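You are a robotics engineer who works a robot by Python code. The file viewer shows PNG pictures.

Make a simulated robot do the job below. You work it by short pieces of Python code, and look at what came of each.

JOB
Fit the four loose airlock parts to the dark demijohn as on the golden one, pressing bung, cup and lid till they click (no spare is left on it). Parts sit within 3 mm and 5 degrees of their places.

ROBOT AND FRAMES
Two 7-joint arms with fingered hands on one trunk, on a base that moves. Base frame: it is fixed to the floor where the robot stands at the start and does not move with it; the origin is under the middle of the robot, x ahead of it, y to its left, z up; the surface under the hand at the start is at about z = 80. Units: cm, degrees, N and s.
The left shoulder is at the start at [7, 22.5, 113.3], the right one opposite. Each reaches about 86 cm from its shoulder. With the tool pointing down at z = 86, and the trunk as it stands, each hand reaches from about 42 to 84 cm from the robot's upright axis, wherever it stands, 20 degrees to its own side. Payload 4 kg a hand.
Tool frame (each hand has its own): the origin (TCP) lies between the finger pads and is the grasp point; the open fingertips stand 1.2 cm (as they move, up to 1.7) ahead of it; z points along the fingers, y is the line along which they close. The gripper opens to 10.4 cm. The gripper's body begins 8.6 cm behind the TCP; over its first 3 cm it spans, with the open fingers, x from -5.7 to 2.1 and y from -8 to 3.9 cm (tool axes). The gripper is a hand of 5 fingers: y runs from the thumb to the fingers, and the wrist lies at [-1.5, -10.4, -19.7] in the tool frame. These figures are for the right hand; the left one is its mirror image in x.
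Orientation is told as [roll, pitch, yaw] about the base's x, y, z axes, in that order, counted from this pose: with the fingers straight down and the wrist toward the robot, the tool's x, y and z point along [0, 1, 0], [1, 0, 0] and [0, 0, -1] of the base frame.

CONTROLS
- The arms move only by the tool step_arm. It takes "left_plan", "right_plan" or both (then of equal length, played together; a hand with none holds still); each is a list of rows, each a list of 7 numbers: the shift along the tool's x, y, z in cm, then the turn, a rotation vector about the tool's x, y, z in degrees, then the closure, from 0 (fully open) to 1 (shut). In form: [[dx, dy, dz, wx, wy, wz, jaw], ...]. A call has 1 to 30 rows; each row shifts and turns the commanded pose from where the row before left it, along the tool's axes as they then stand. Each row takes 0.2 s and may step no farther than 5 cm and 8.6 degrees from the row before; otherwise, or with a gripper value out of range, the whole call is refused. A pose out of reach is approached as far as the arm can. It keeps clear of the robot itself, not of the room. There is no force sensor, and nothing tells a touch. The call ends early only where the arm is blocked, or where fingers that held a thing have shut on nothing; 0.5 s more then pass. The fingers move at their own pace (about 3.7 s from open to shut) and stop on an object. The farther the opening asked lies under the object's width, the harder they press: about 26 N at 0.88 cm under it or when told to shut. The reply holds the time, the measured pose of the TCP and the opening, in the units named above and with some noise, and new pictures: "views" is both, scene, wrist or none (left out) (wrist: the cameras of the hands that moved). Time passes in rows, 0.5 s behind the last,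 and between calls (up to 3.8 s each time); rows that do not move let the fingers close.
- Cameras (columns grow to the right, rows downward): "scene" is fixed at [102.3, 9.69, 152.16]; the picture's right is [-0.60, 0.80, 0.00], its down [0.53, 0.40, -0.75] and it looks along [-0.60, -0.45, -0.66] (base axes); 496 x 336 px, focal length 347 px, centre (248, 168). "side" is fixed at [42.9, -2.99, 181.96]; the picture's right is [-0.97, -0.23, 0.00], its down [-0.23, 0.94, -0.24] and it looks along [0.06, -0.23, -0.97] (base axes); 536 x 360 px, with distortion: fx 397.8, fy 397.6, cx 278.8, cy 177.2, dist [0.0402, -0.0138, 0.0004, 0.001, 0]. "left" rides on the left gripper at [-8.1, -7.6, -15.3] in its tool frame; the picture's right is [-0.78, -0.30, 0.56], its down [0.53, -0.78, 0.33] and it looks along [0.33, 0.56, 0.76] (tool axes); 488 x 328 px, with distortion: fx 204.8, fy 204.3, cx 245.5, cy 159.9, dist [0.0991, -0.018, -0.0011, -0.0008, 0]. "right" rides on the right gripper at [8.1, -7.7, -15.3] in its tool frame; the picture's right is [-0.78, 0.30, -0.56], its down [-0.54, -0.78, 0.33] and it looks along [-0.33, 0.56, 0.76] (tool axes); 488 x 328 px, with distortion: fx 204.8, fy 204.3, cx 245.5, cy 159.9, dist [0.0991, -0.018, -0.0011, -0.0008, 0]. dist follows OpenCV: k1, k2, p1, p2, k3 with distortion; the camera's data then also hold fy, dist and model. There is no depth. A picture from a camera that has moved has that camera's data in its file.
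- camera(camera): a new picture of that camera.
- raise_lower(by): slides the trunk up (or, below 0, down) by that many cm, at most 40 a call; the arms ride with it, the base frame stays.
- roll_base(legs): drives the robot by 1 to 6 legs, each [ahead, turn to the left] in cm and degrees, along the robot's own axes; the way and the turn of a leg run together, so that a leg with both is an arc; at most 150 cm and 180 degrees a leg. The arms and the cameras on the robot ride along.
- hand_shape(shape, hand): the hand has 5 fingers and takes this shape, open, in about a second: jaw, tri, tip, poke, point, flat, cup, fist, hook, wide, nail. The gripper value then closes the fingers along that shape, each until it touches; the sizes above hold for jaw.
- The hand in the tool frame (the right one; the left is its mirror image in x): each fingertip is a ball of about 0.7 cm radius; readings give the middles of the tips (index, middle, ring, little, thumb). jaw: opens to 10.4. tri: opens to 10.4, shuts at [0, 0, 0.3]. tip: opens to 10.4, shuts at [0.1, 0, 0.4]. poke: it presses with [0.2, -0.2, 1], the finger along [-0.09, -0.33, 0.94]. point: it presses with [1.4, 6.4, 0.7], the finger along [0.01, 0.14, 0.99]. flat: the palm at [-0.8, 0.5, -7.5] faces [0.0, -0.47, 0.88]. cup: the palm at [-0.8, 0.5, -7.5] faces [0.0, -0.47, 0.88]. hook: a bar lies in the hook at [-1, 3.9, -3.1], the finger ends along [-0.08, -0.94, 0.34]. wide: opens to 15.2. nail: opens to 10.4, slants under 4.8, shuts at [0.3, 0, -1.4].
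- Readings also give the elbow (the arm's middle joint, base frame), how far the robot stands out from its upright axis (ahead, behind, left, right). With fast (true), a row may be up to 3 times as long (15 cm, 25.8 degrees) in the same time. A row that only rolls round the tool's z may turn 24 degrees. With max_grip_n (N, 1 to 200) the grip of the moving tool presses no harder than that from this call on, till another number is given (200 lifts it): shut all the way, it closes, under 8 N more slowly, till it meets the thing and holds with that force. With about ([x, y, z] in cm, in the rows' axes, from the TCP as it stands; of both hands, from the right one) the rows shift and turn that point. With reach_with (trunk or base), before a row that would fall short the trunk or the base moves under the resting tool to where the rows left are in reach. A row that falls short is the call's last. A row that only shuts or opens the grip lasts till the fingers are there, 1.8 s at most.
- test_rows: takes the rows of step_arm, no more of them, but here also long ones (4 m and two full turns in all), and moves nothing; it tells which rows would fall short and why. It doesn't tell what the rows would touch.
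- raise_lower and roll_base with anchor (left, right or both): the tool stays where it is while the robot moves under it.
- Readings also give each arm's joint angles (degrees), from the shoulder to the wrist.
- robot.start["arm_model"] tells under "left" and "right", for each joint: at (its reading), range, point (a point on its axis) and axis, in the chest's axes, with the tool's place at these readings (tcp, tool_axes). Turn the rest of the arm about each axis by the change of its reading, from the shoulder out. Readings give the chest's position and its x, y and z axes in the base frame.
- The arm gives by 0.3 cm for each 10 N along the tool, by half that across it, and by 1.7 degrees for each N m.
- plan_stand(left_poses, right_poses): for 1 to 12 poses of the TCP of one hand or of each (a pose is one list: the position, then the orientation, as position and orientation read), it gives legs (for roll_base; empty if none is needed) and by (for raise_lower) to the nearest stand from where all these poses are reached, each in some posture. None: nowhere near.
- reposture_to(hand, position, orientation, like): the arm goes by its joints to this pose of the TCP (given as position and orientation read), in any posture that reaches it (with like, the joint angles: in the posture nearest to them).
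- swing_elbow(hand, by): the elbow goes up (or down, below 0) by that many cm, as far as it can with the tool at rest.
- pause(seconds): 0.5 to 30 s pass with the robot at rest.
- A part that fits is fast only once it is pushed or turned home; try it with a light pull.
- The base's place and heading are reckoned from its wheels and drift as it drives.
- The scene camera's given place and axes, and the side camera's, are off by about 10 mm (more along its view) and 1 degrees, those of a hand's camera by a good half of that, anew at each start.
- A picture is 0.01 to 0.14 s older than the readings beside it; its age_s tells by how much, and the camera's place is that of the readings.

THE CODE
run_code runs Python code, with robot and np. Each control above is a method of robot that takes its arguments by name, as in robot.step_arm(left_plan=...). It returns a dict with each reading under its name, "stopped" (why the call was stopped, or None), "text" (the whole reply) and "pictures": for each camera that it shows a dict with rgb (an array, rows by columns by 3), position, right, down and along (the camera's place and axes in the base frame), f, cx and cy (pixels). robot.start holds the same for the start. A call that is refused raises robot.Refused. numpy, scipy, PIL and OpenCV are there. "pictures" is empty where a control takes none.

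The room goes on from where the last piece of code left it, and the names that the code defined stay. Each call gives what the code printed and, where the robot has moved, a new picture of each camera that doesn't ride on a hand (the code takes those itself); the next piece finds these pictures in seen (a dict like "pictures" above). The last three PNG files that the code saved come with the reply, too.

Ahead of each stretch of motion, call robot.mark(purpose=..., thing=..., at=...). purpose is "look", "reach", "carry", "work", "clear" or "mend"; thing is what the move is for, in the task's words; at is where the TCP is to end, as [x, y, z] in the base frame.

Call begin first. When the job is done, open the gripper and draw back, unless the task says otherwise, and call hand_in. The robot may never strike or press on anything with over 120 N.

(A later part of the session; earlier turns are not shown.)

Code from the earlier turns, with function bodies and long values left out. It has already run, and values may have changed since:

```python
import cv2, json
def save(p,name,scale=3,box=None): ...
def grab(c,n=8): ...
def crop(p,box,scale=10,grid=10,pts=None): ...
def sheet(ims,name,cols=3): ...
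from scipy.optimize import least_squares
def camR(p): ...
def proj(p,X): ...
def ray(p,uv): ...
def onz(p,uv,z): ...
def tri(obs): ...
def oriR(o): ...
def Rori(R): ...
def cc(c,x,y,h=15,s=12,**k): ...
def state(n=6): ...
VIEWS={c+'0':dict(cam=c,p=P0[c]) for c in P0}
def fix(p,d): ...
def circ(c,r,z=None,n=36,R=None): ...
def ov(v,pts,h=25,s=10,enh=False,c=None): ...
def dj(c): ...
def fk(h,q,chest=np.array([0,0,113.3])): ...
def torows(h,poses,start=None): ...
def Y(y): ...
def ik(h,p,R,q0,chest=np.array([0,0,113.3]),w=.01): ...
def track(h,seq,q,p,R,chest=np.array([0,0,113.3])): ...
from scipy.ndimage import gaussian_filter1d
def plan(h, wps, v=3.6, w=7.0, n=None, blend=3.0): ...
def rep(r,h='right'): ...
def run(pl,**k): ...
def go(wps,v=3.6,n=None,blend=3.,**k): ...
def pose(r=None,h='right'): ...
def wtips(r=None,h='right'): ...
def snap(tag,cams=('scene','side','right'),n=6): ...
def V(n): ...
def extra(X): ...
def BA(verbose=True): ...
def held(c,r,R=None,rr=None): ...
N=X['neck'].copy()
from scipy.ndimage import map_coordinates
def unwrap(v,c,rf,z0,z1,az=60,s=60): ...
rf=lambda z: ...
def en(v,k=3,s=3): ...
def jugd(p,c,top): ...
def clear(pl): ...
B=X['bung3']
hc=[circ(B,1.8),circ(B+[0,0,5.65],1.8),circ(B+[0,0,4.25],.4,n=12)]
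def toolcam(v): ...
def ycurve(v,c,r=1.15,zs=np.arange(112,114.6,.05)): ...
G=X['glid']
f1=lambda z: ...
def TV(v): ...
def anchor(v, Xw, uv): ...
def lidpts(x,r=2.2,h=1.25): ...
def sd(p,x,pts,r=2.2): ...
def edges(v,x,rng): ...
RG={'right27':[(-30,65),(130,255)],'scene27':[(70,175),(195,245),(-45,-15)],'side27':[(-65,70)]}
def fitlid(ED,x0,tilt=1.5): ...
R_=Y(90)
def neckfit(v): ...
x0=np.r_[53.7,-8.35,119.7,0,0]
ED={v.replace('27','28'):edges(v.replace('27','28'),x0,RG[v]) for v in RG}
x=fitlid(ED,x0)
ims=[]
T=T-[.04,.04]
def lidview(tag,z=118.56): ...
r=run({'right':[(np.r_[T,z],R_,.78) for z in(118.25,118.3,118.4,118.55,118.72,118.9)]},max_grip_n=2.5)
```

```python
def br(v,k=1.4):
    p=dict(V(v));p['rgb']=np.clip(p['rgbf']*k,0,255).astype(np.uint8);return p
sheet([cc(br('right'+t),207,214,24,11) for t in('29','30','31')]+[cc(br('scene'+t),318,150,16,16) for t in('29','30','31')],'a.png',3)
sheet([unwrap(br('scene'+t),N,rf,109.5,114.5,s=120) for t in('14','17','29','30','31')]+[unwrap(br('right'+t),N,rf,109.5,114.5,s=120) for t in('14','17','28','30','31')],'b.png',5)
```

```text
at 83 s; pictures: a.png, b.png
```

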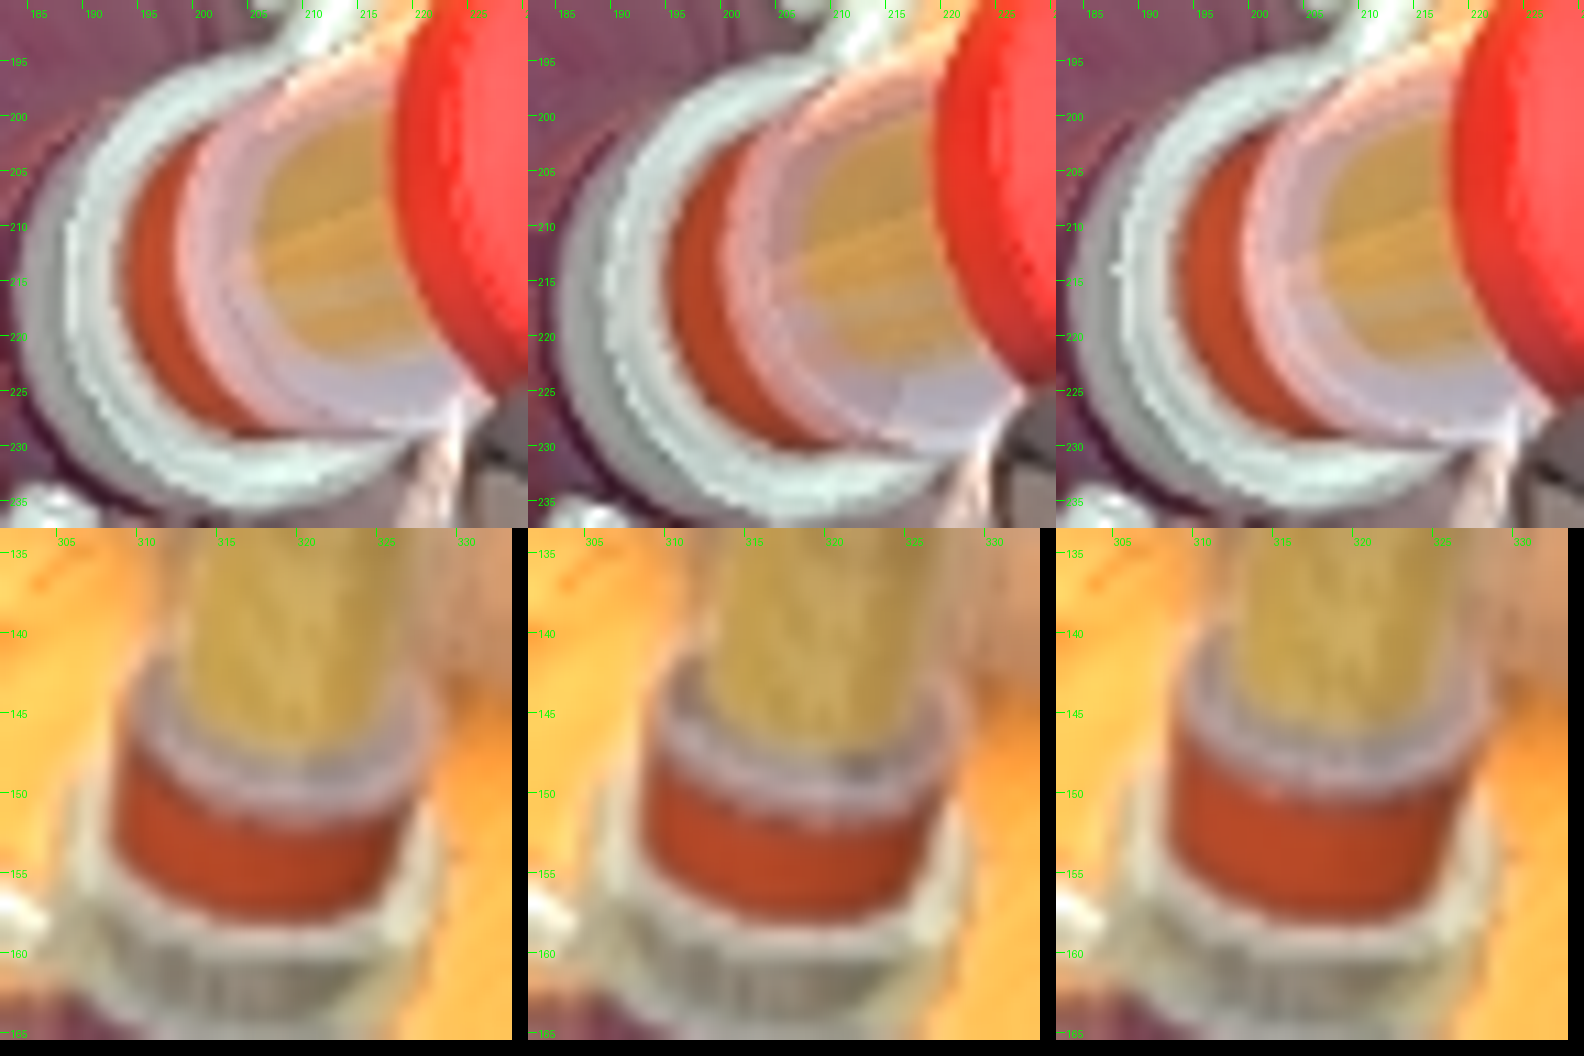

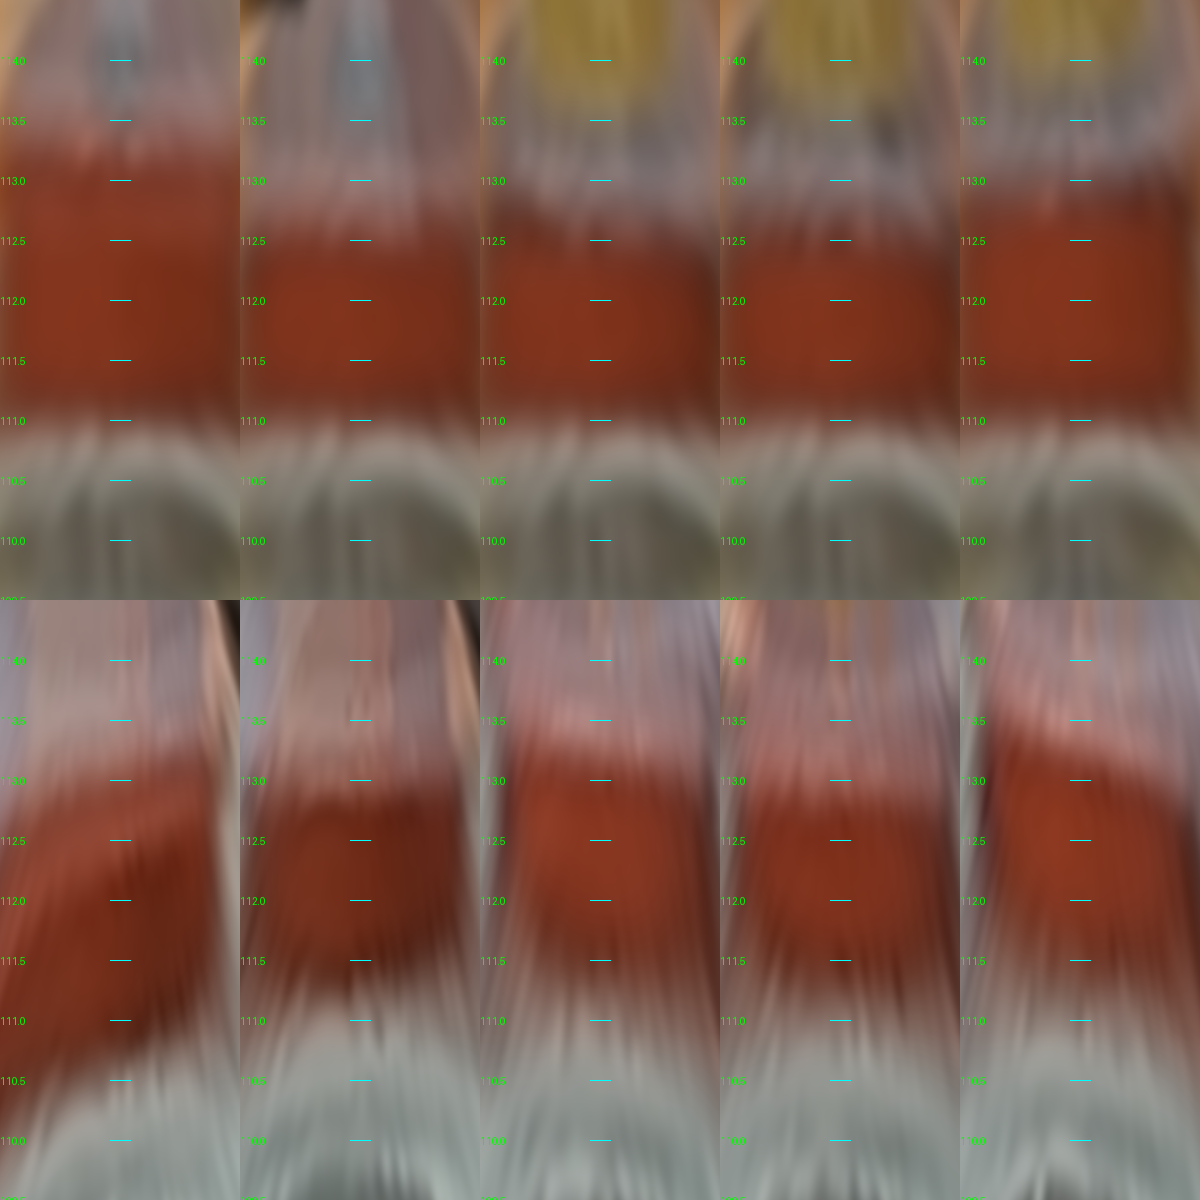

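```python
robot.mark(purpose='mend',thing='bung',at=[*T,121.2])
r=run({'right':[(np.r_[T,z],R_,.78) for z in(118.9,119.1,119.5,120.0,120.5,120.9,121.2)]},max_grip_n=14);print(r['right_fingertips'])
snap('32',n=10)
dz=121.2-118.5
st=[circ(B,1.85,B[2]+dz),circ(B,1.5,B[2]+dz-3.2),circ(B,1.68,N[2]),circ(B,2.3,N[2]),circ((53.7,-8.35,118.6+dz),2.15)]
sheet([ov('right32',st,48,8),ov('scene32',st,38,10),cc(V('right32'),212,211,38,10),cc(V('scene32'),320,140,24,16)],'b.png',2)
```

```text
t 85.3 stop None right [53.92, -8.3, 121.11] [0.2, 0.1, 90.2] w 3.51 err [ 0.28 -0.17 -0.09] q [108.6, 35.0, -66.3, 87.6, 124.0, -90.8, -23.8] elb [41.47, -40.01, 123.05]
[[0.97, 2.24, 0.39], [-0.8, 2.3, 0.41], [-2.5, -0.35, -6.56], [-3.67, -0.51, -7.05], [-0.05, -2.87, 0.32]]
at 85 s; pictures: scene, side, b.png
```

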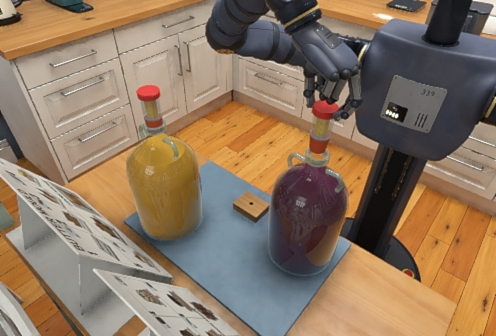

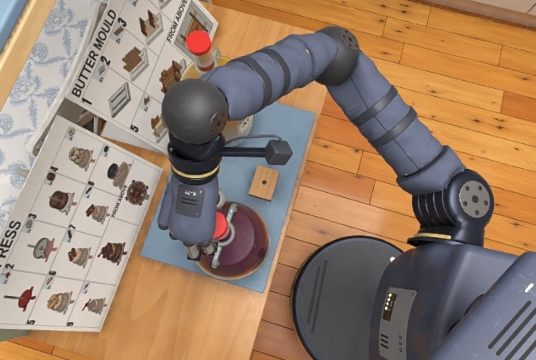

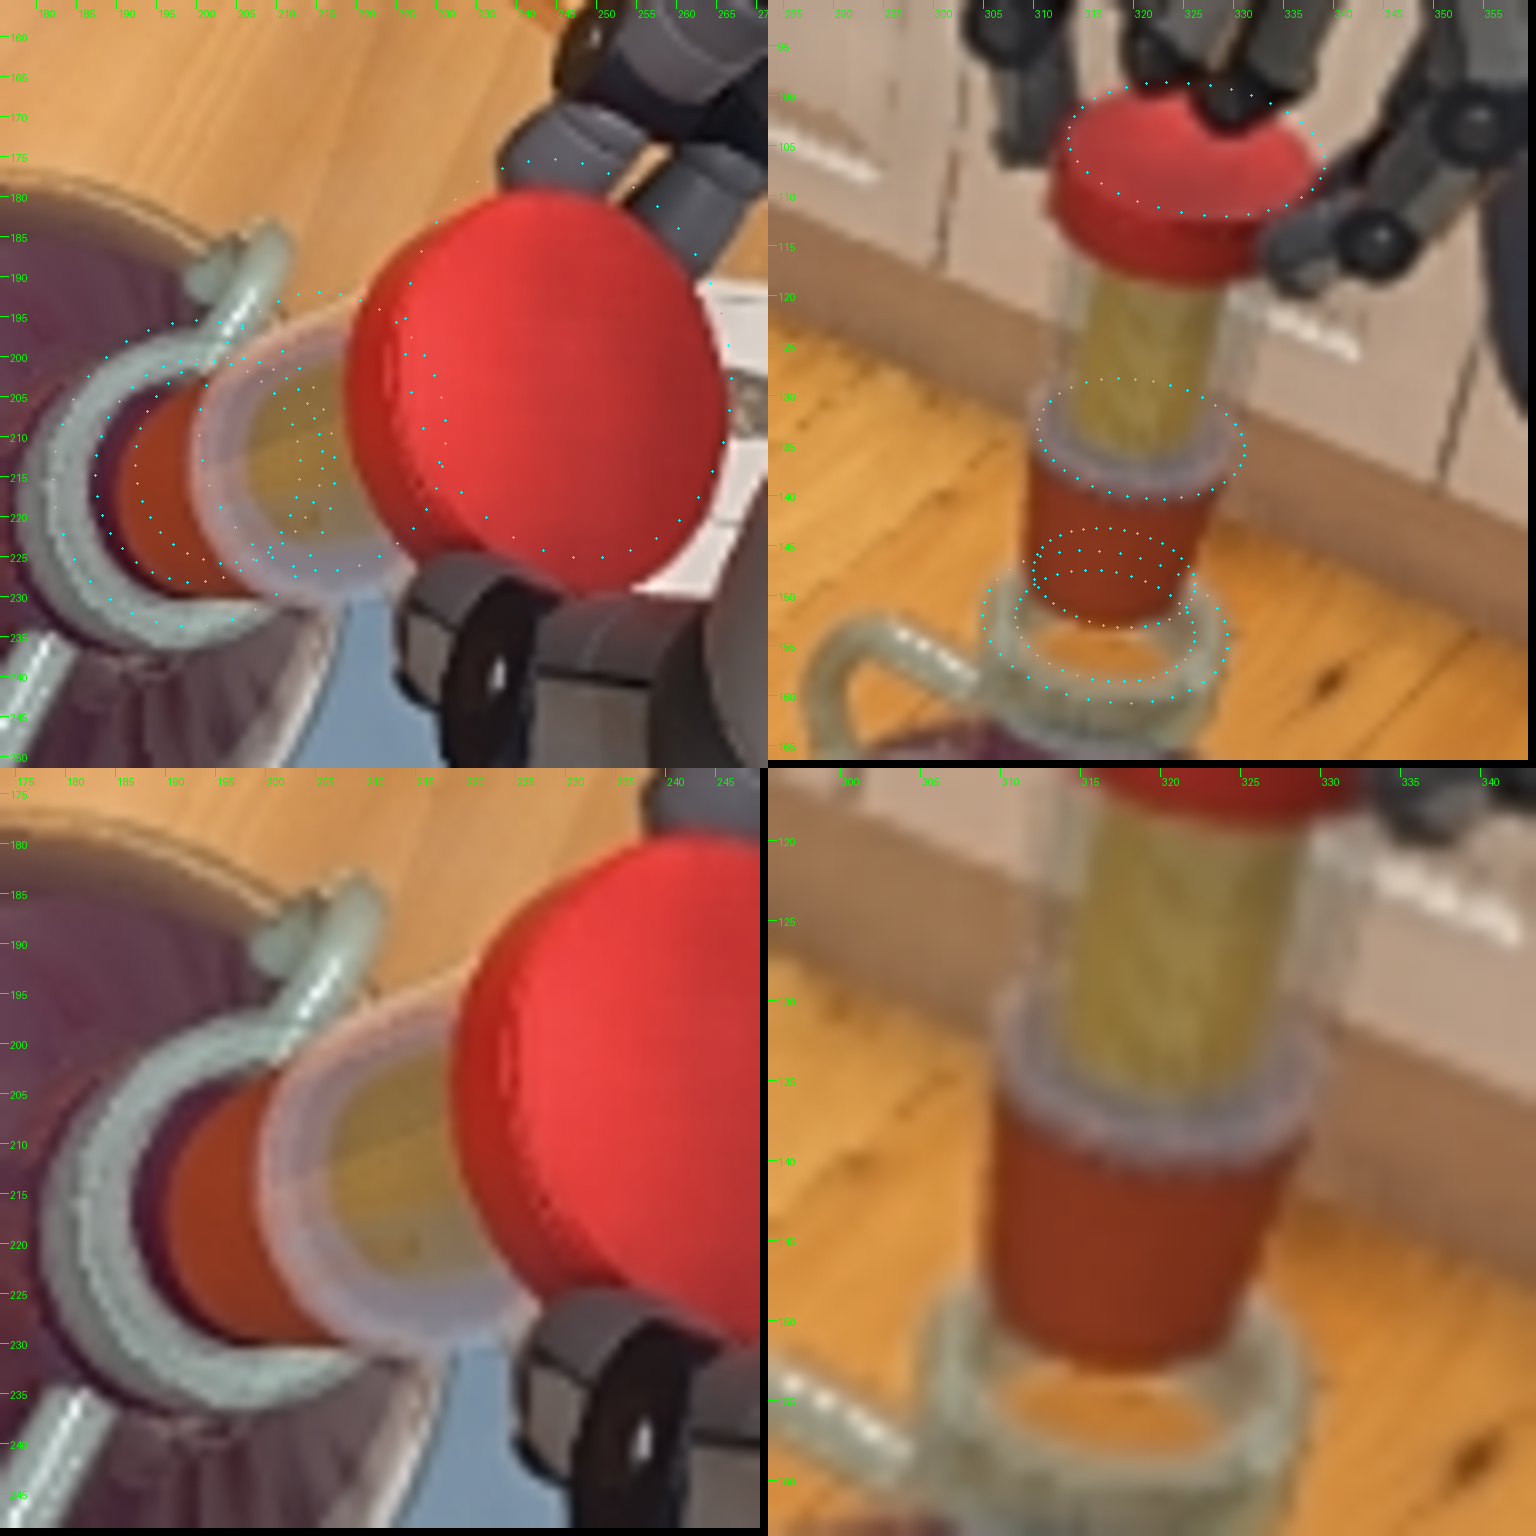

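```python
T=T+[0,.11]
robot.mark(purpose='work',thing='bung',at=[*T,117.15])
r=run({'right':[(np.r_[T,z],R_,.78) for z in(120.8,120.3,119.8,119.3,118.9)]})
if r['right_position'][2]-118.9<.28:
    r=run({'right':[(np.r_[T,z],R_,.78) for z in(118.55,118.2,117.85,117.5,117.15,117.15)]},max_grip_n=22)
print(r['right_fingertips'])
snap('33',n=10);lidview('33')
```

```text
t 86.5 stop None right [53.84, -8.24, 118.95] [0.2, 0.1, 90.2] w 3.51 err [ 0.2  -0.22  0.05] q [106.1, 36.3, -66.5, 90.8, 122.6, -88.7, -23.7] elb [41.44, -40.54, 121.54]
t 87.8 stop None right [53.73, -8.27, 118.35] [-0.3, -0.5, 90.2] w 3.32 err [ 0.09 -0.25  1.2 ] q [105.0, 37.0, -66.2, 92.3, 122.0, -87.5, -23.7] elb [41.11, -40.95, 121.22]
[[0.87, 2.11, 0.35], [-0.83, 2.17, 0.28], [-2.5, -0.35, -6.56], [-3.67, -0.51, -7.05], [-0.05, -2.87, 0.32]]
at 88 s; pictures: scene, side, b.png
```

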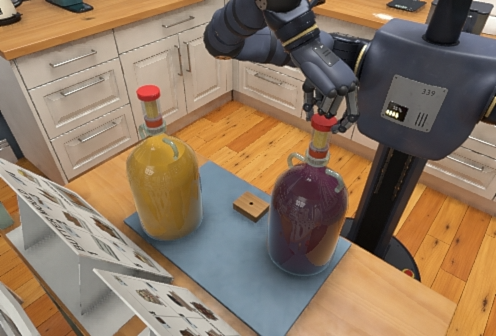

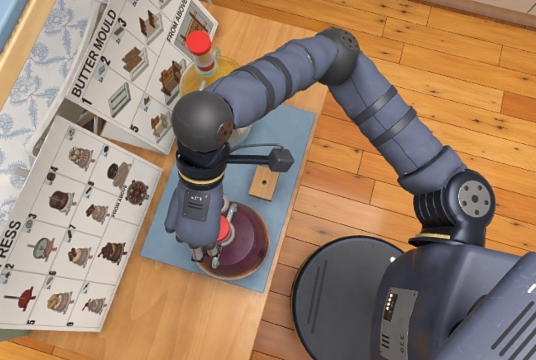

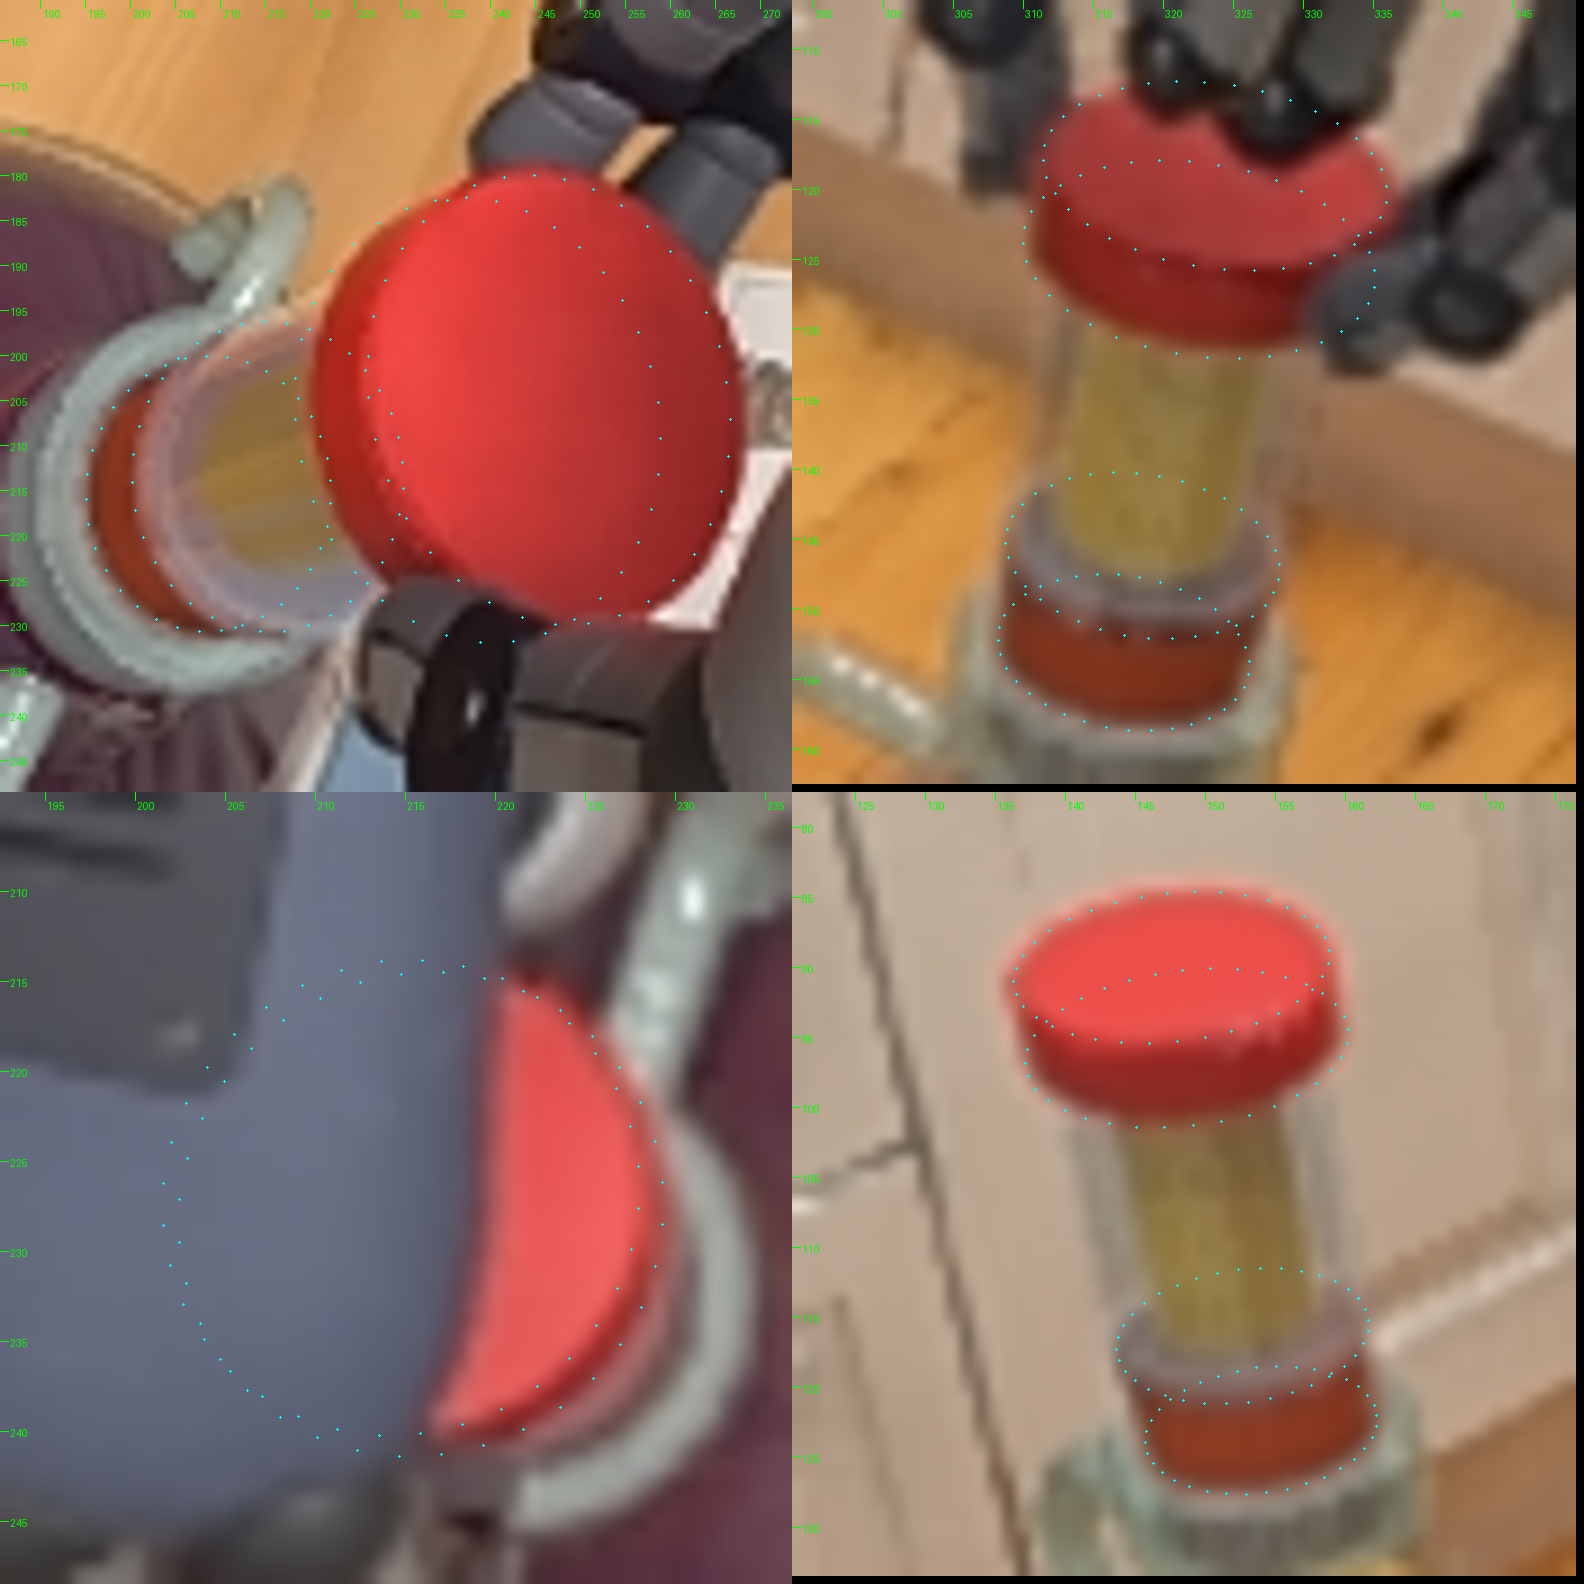

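```python
robot.mark(purpose='work',thing='lid',at=[*T,118.85])
r=run({'right':[(np.r_[T,z],R_,.78) for z in(117.7,118.2)]})
r=run({'right':[(np.r_[T,z],R_,.78) for z in(118.2,118.25,118.4,118.55,118.7,118.85)]},max_grip_n=2.5);print(r['right_fingertips'])
snap('34',n=10);lidview('34')
sheet([unwrap(br('scene'+t),N,rf,109.5,114.5,s=120) for t in('30','31','33','34')],'a.png',4)
```

```text
t 88.7 stop None right [53.76, -8.24, 118.47] [0.2, -0.1, 90.2] w 3.28 err [ 0.12 -0.22  0.27] q [105.3, 36.6, -66.1, 91.6, 122.2, -88.4, -23.6] elb [41.43, -40.68, 120.93]
t 90.4 stop None right [53.86, -8.07, 118.83] [0.2, 0.0, 90.2] w 3.49 err [ 0.22 -0.05 -0.02] q [106.4, 36.6, -67.2, 91.1, 123.0, -88.1, -23.9] elb [41.2, -41.02, 121.55]
[[0.9, 2.34, 0.44], [-0.91, 2.32, 0.39], [-2.51, -0.55, -6.19], [-3.61, -0.8, -6.67], [-0.08, -2.98, 0.43]]
at 90 s; pictures: scene, side, b.png, a.png
```

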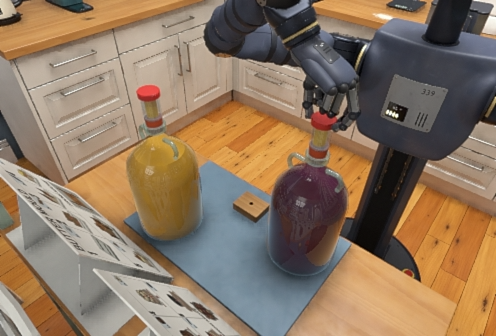

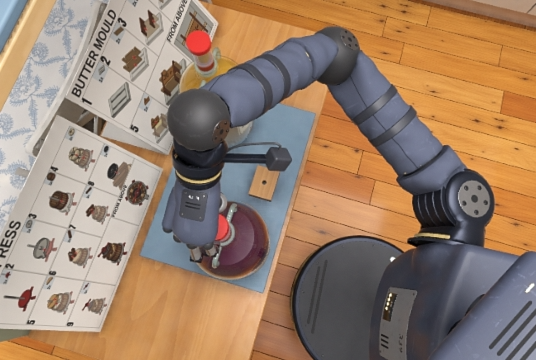

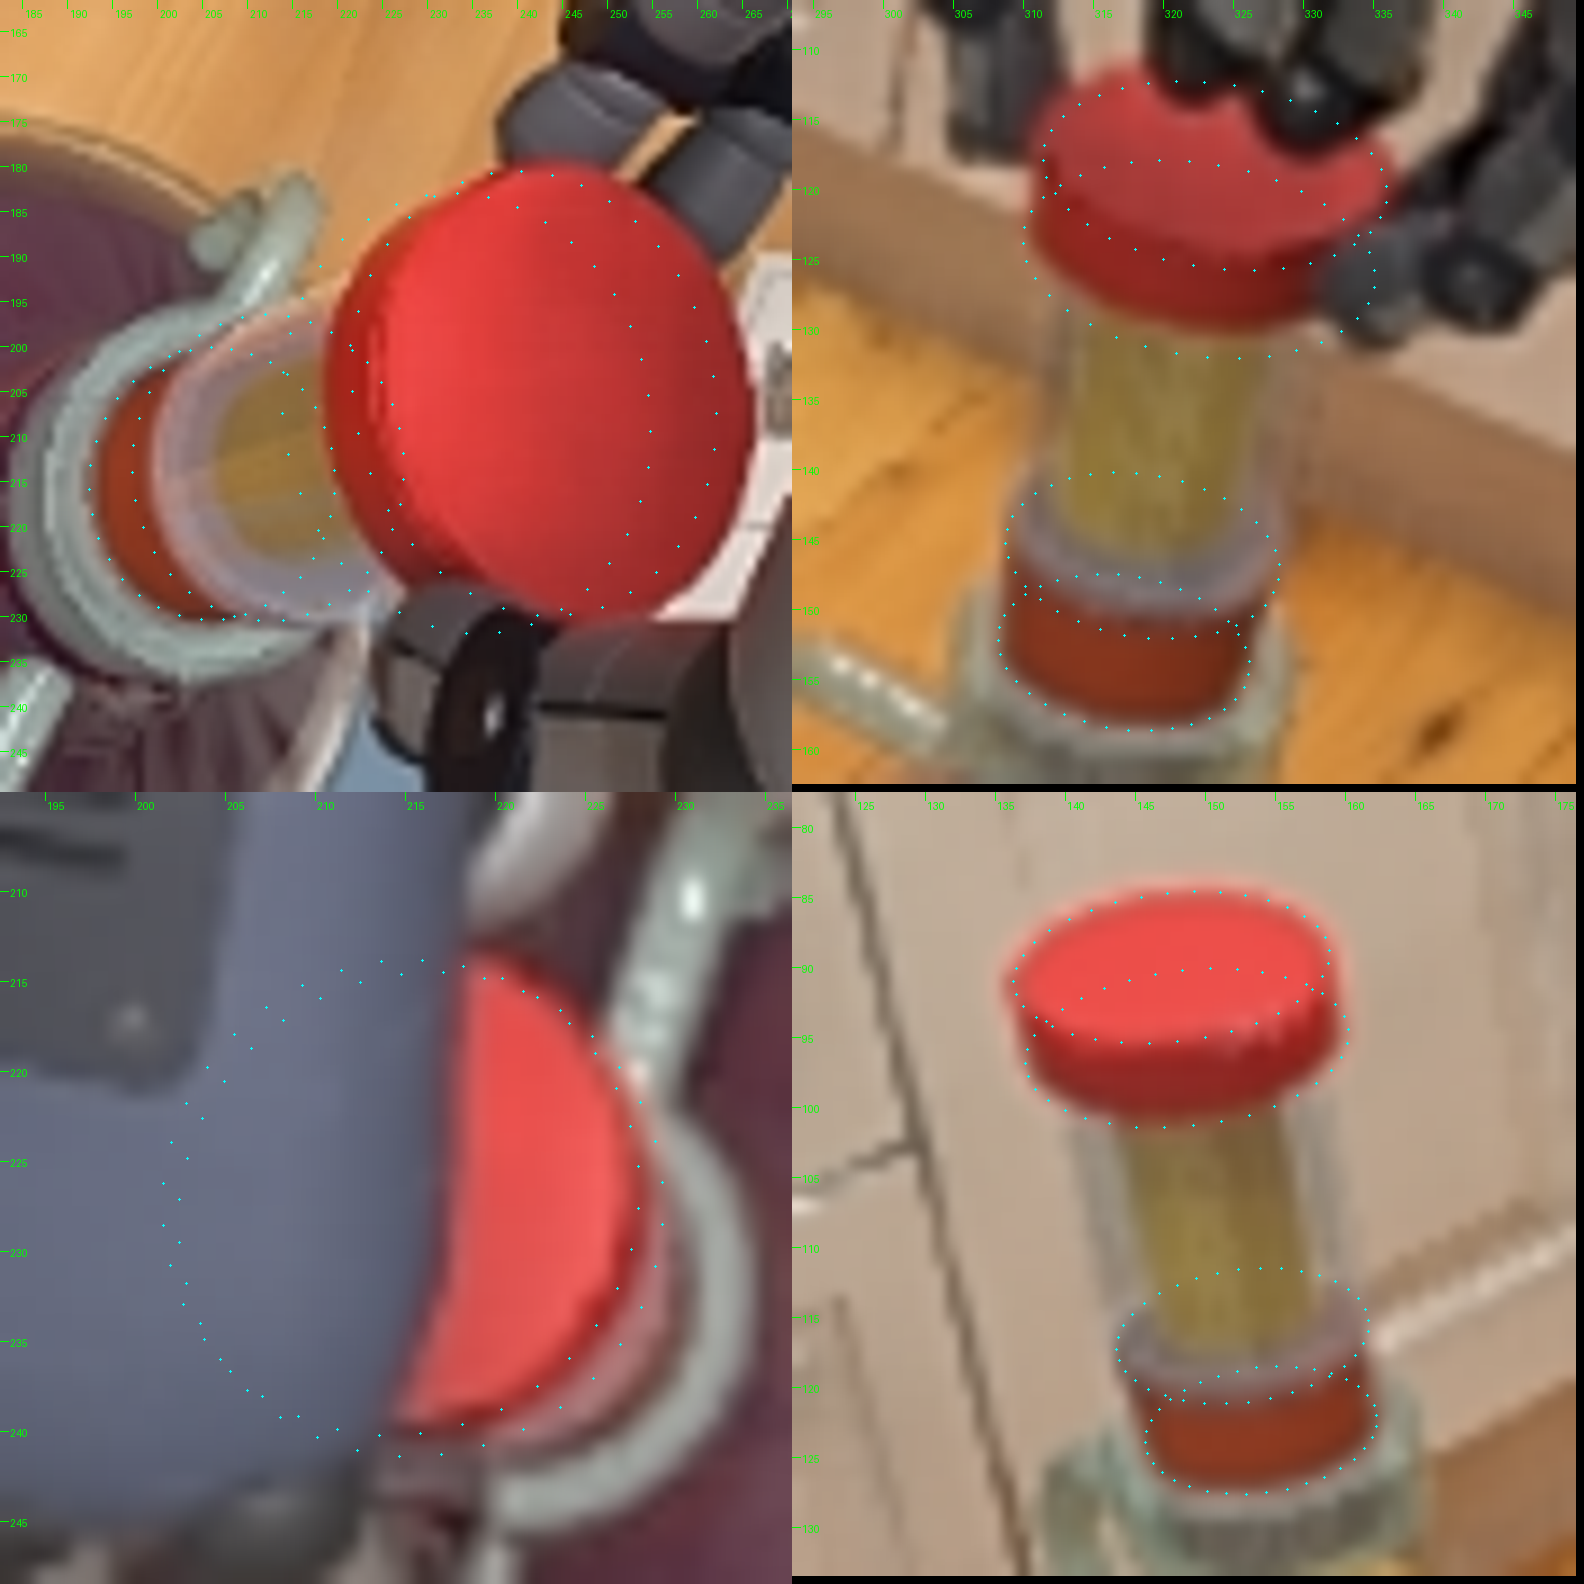

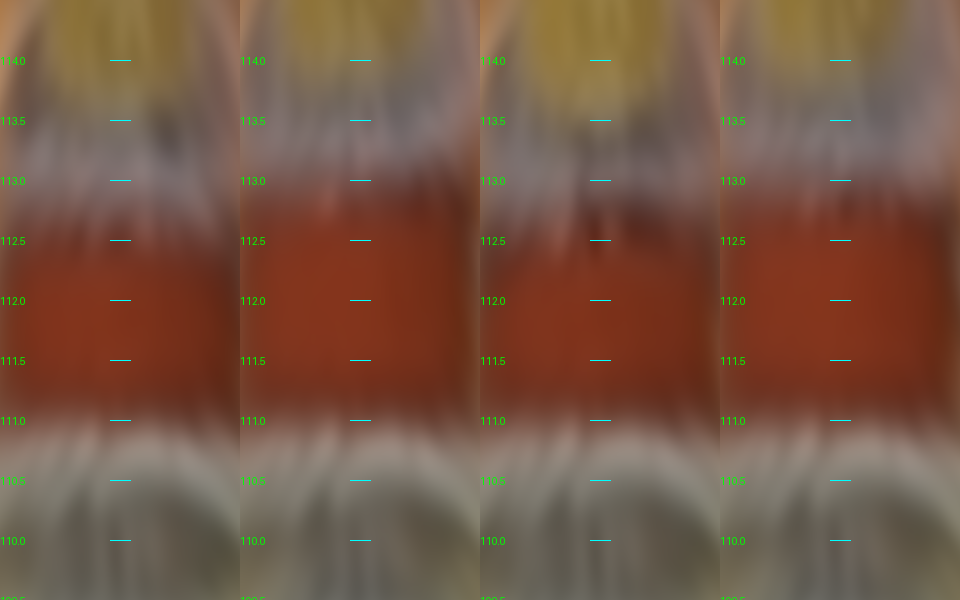

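```python
robot.mark(purpose='mend',thing='bung',at=[*T,123])
r=run({'right':[(np.r_[T,z],R_,.78) for z in(118.85,119.1,119.6,120.4,121.3,122.1,122.7,123.0)]},max_grip_n=20);print(r['right_fingertips'])
snap('35',n=10)
dz=123-118.5
st=[circ(B,1.85,B[2]+dz),circ(B,1.5,B[2]+dz-3.2),circ(B,1.68,N[2]),circ(B,2.3,N[2]),circ((53.7,-8.35,118.6+dz),2.15)]
sheet([ov('right35',st,55,7),ov('scene35',st,42,9),ov('side35',st,25,15),cc(V('scene35'),320,140,24,16)],'b.png',2)
```

```text
t 92.3 stop None right [53.8, -8.27, 122.99] [0.3, 0.1, 90.3] w 3.11 err [ 0.16 -0.25 -0.01] q [110.2, 33.5, -65.4, 84.8, 124.5, -92.8, -23.6] elb [41.55, -39.22, 124.28]
[[0.97, 2.26, 0.4], [-0.91, 2.27, 0.36], [-2.52, -0.5, -6.48], [-3.7, -0.47, -7.02], [-0.09, -2.78, 0.28]]
at 92 s; pictures: scene, side, b.png
```

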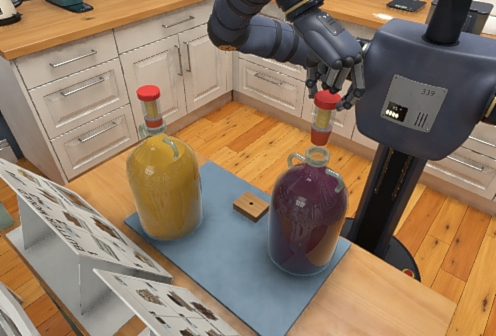

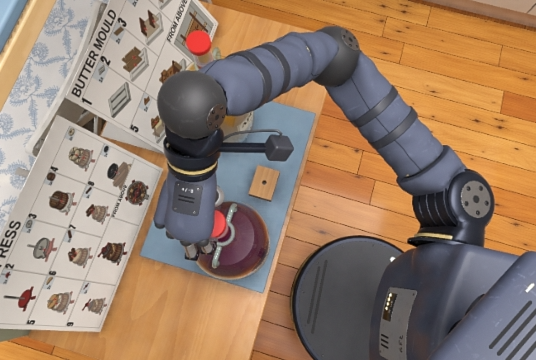

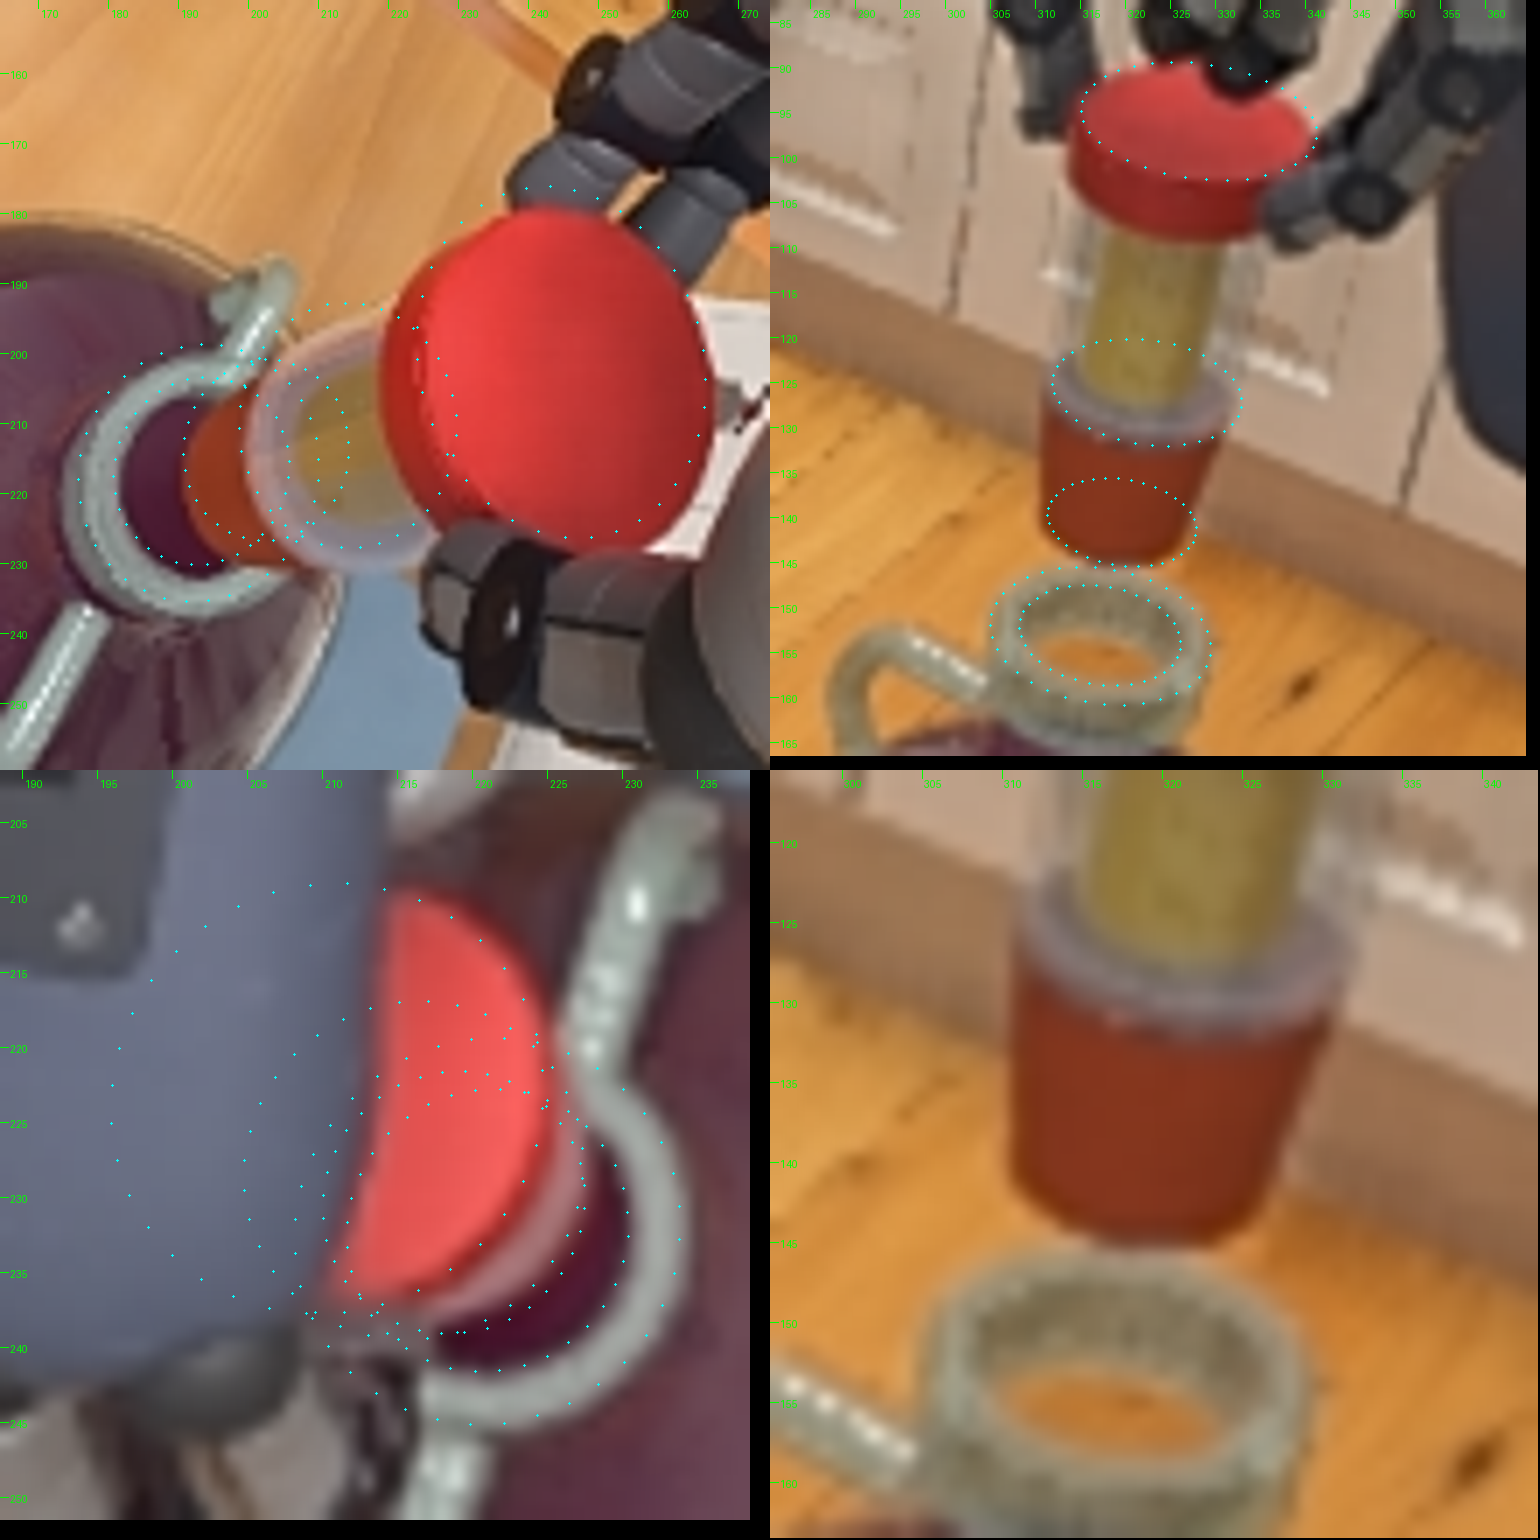

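```python
T=T+[-.04,.12]
robot.mark(purpose='work',thing='bung',at=[T[0]+.1,T[1],116.8])
r=run({'right':[(np.r_[T,z],R_,.78) for z in(122.5,121.7,120.9,120.2,119.6,119.15,118.8)]})
snap('36',n=8)
if r['right_position'][2]-118.8<.28:
    r=run({'right':[(np.r_[T+[dx,0],z],R_,.78) for dx,z in((0,118.45),(.02,118.1),(.05,117.75),(.07,117.4),(.09,117.1),(.1,116.8),(.1,116.8))]})
print(r['right_fingertips'])
snap('37',n=10);lidview('37')
def shift(v,ref,box):
    a=VIEWS[ref]['p']['rgbf'];b=VIEWS[v]['p']['rgbf'];yy,xx=np.mgrid[box[1]:box[3],box[0]:box[2]].astype(float)
    a=cv2.GaussianBlur(a,(0,0),.8);b=cv2.GaussianBlur(b,(0,0),.8);A=a[box[1]:box[3],box[0]:box[2]]
    f=lambda x:(np.stack([map_coordinates(b[...,k],[yy+x[1],xx+x[0]],order=1) for k in range(3)],-1)*x[2]+x[3]-A).ravel()
    return least_squares(f,[.01,.01,1,0],loss='soft_l1',f_scale=4).x[:2].round(2)
for t in('23','25','29','30','31','33','34','36','37'):print(t,'cup base',shift('scene'+t,'scene29',(311,143,327,154)),'lid',shift('scene'+t,'scene30',(308,124,328,134)) if t>'25' else '')
```

```text
t 94.1 stop None right [53.87, -8.05, 118.7] [0.3, 0.1, 90.3] w 3.12 err [ 0.27 -0.15 -0.1 ] q [106.5, 36.5, -67.3, 91.3, 122.9, -88.0, -23.7] elb [41.09, -40.69, 121.85]
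t 95.6 stop None right [53.73, -8.02, 117.95] [-0.4, -0.5, 90.1] w 3.29 err [ 0.03 -0.12  1.15] q [105.2, 37.1, -67.0, 92.6, 122.1, -86.7, -23.9] elb [41.4, -41.13, 121.29]
[[0.9, 2.04, 0.36], [-0.86, 2.14, 0.23], [-2.5, -0.4, -6.63], [-3.74, -0.51, -7.11], [-0.02, -2.99, 0.3]]
23 cup base [-0.15 -0.37] lid 
25 cup base [-0.29 -0.3 ] lid 
29 cup base [0. 0.] lid [-0.06 -1.02]
30 cup base [-0.22  0.02] lid [0. 0.]
31 cup base [-0.7  -1.51] lid [-0.49 -1.19]
33 cup base [-0.76 -0.39] lid [-0.37  0.03]
34 cup base [-0.5  -1.27] lid [-0.33 -1.  ]
36 cup base [ 0.02 -0.74] lid [ 0.53 -0.76]
37 cup base [-0.26 -0.25] lid [0.16 0.15]
at 96 s; pictures: scene, side, b.png
```

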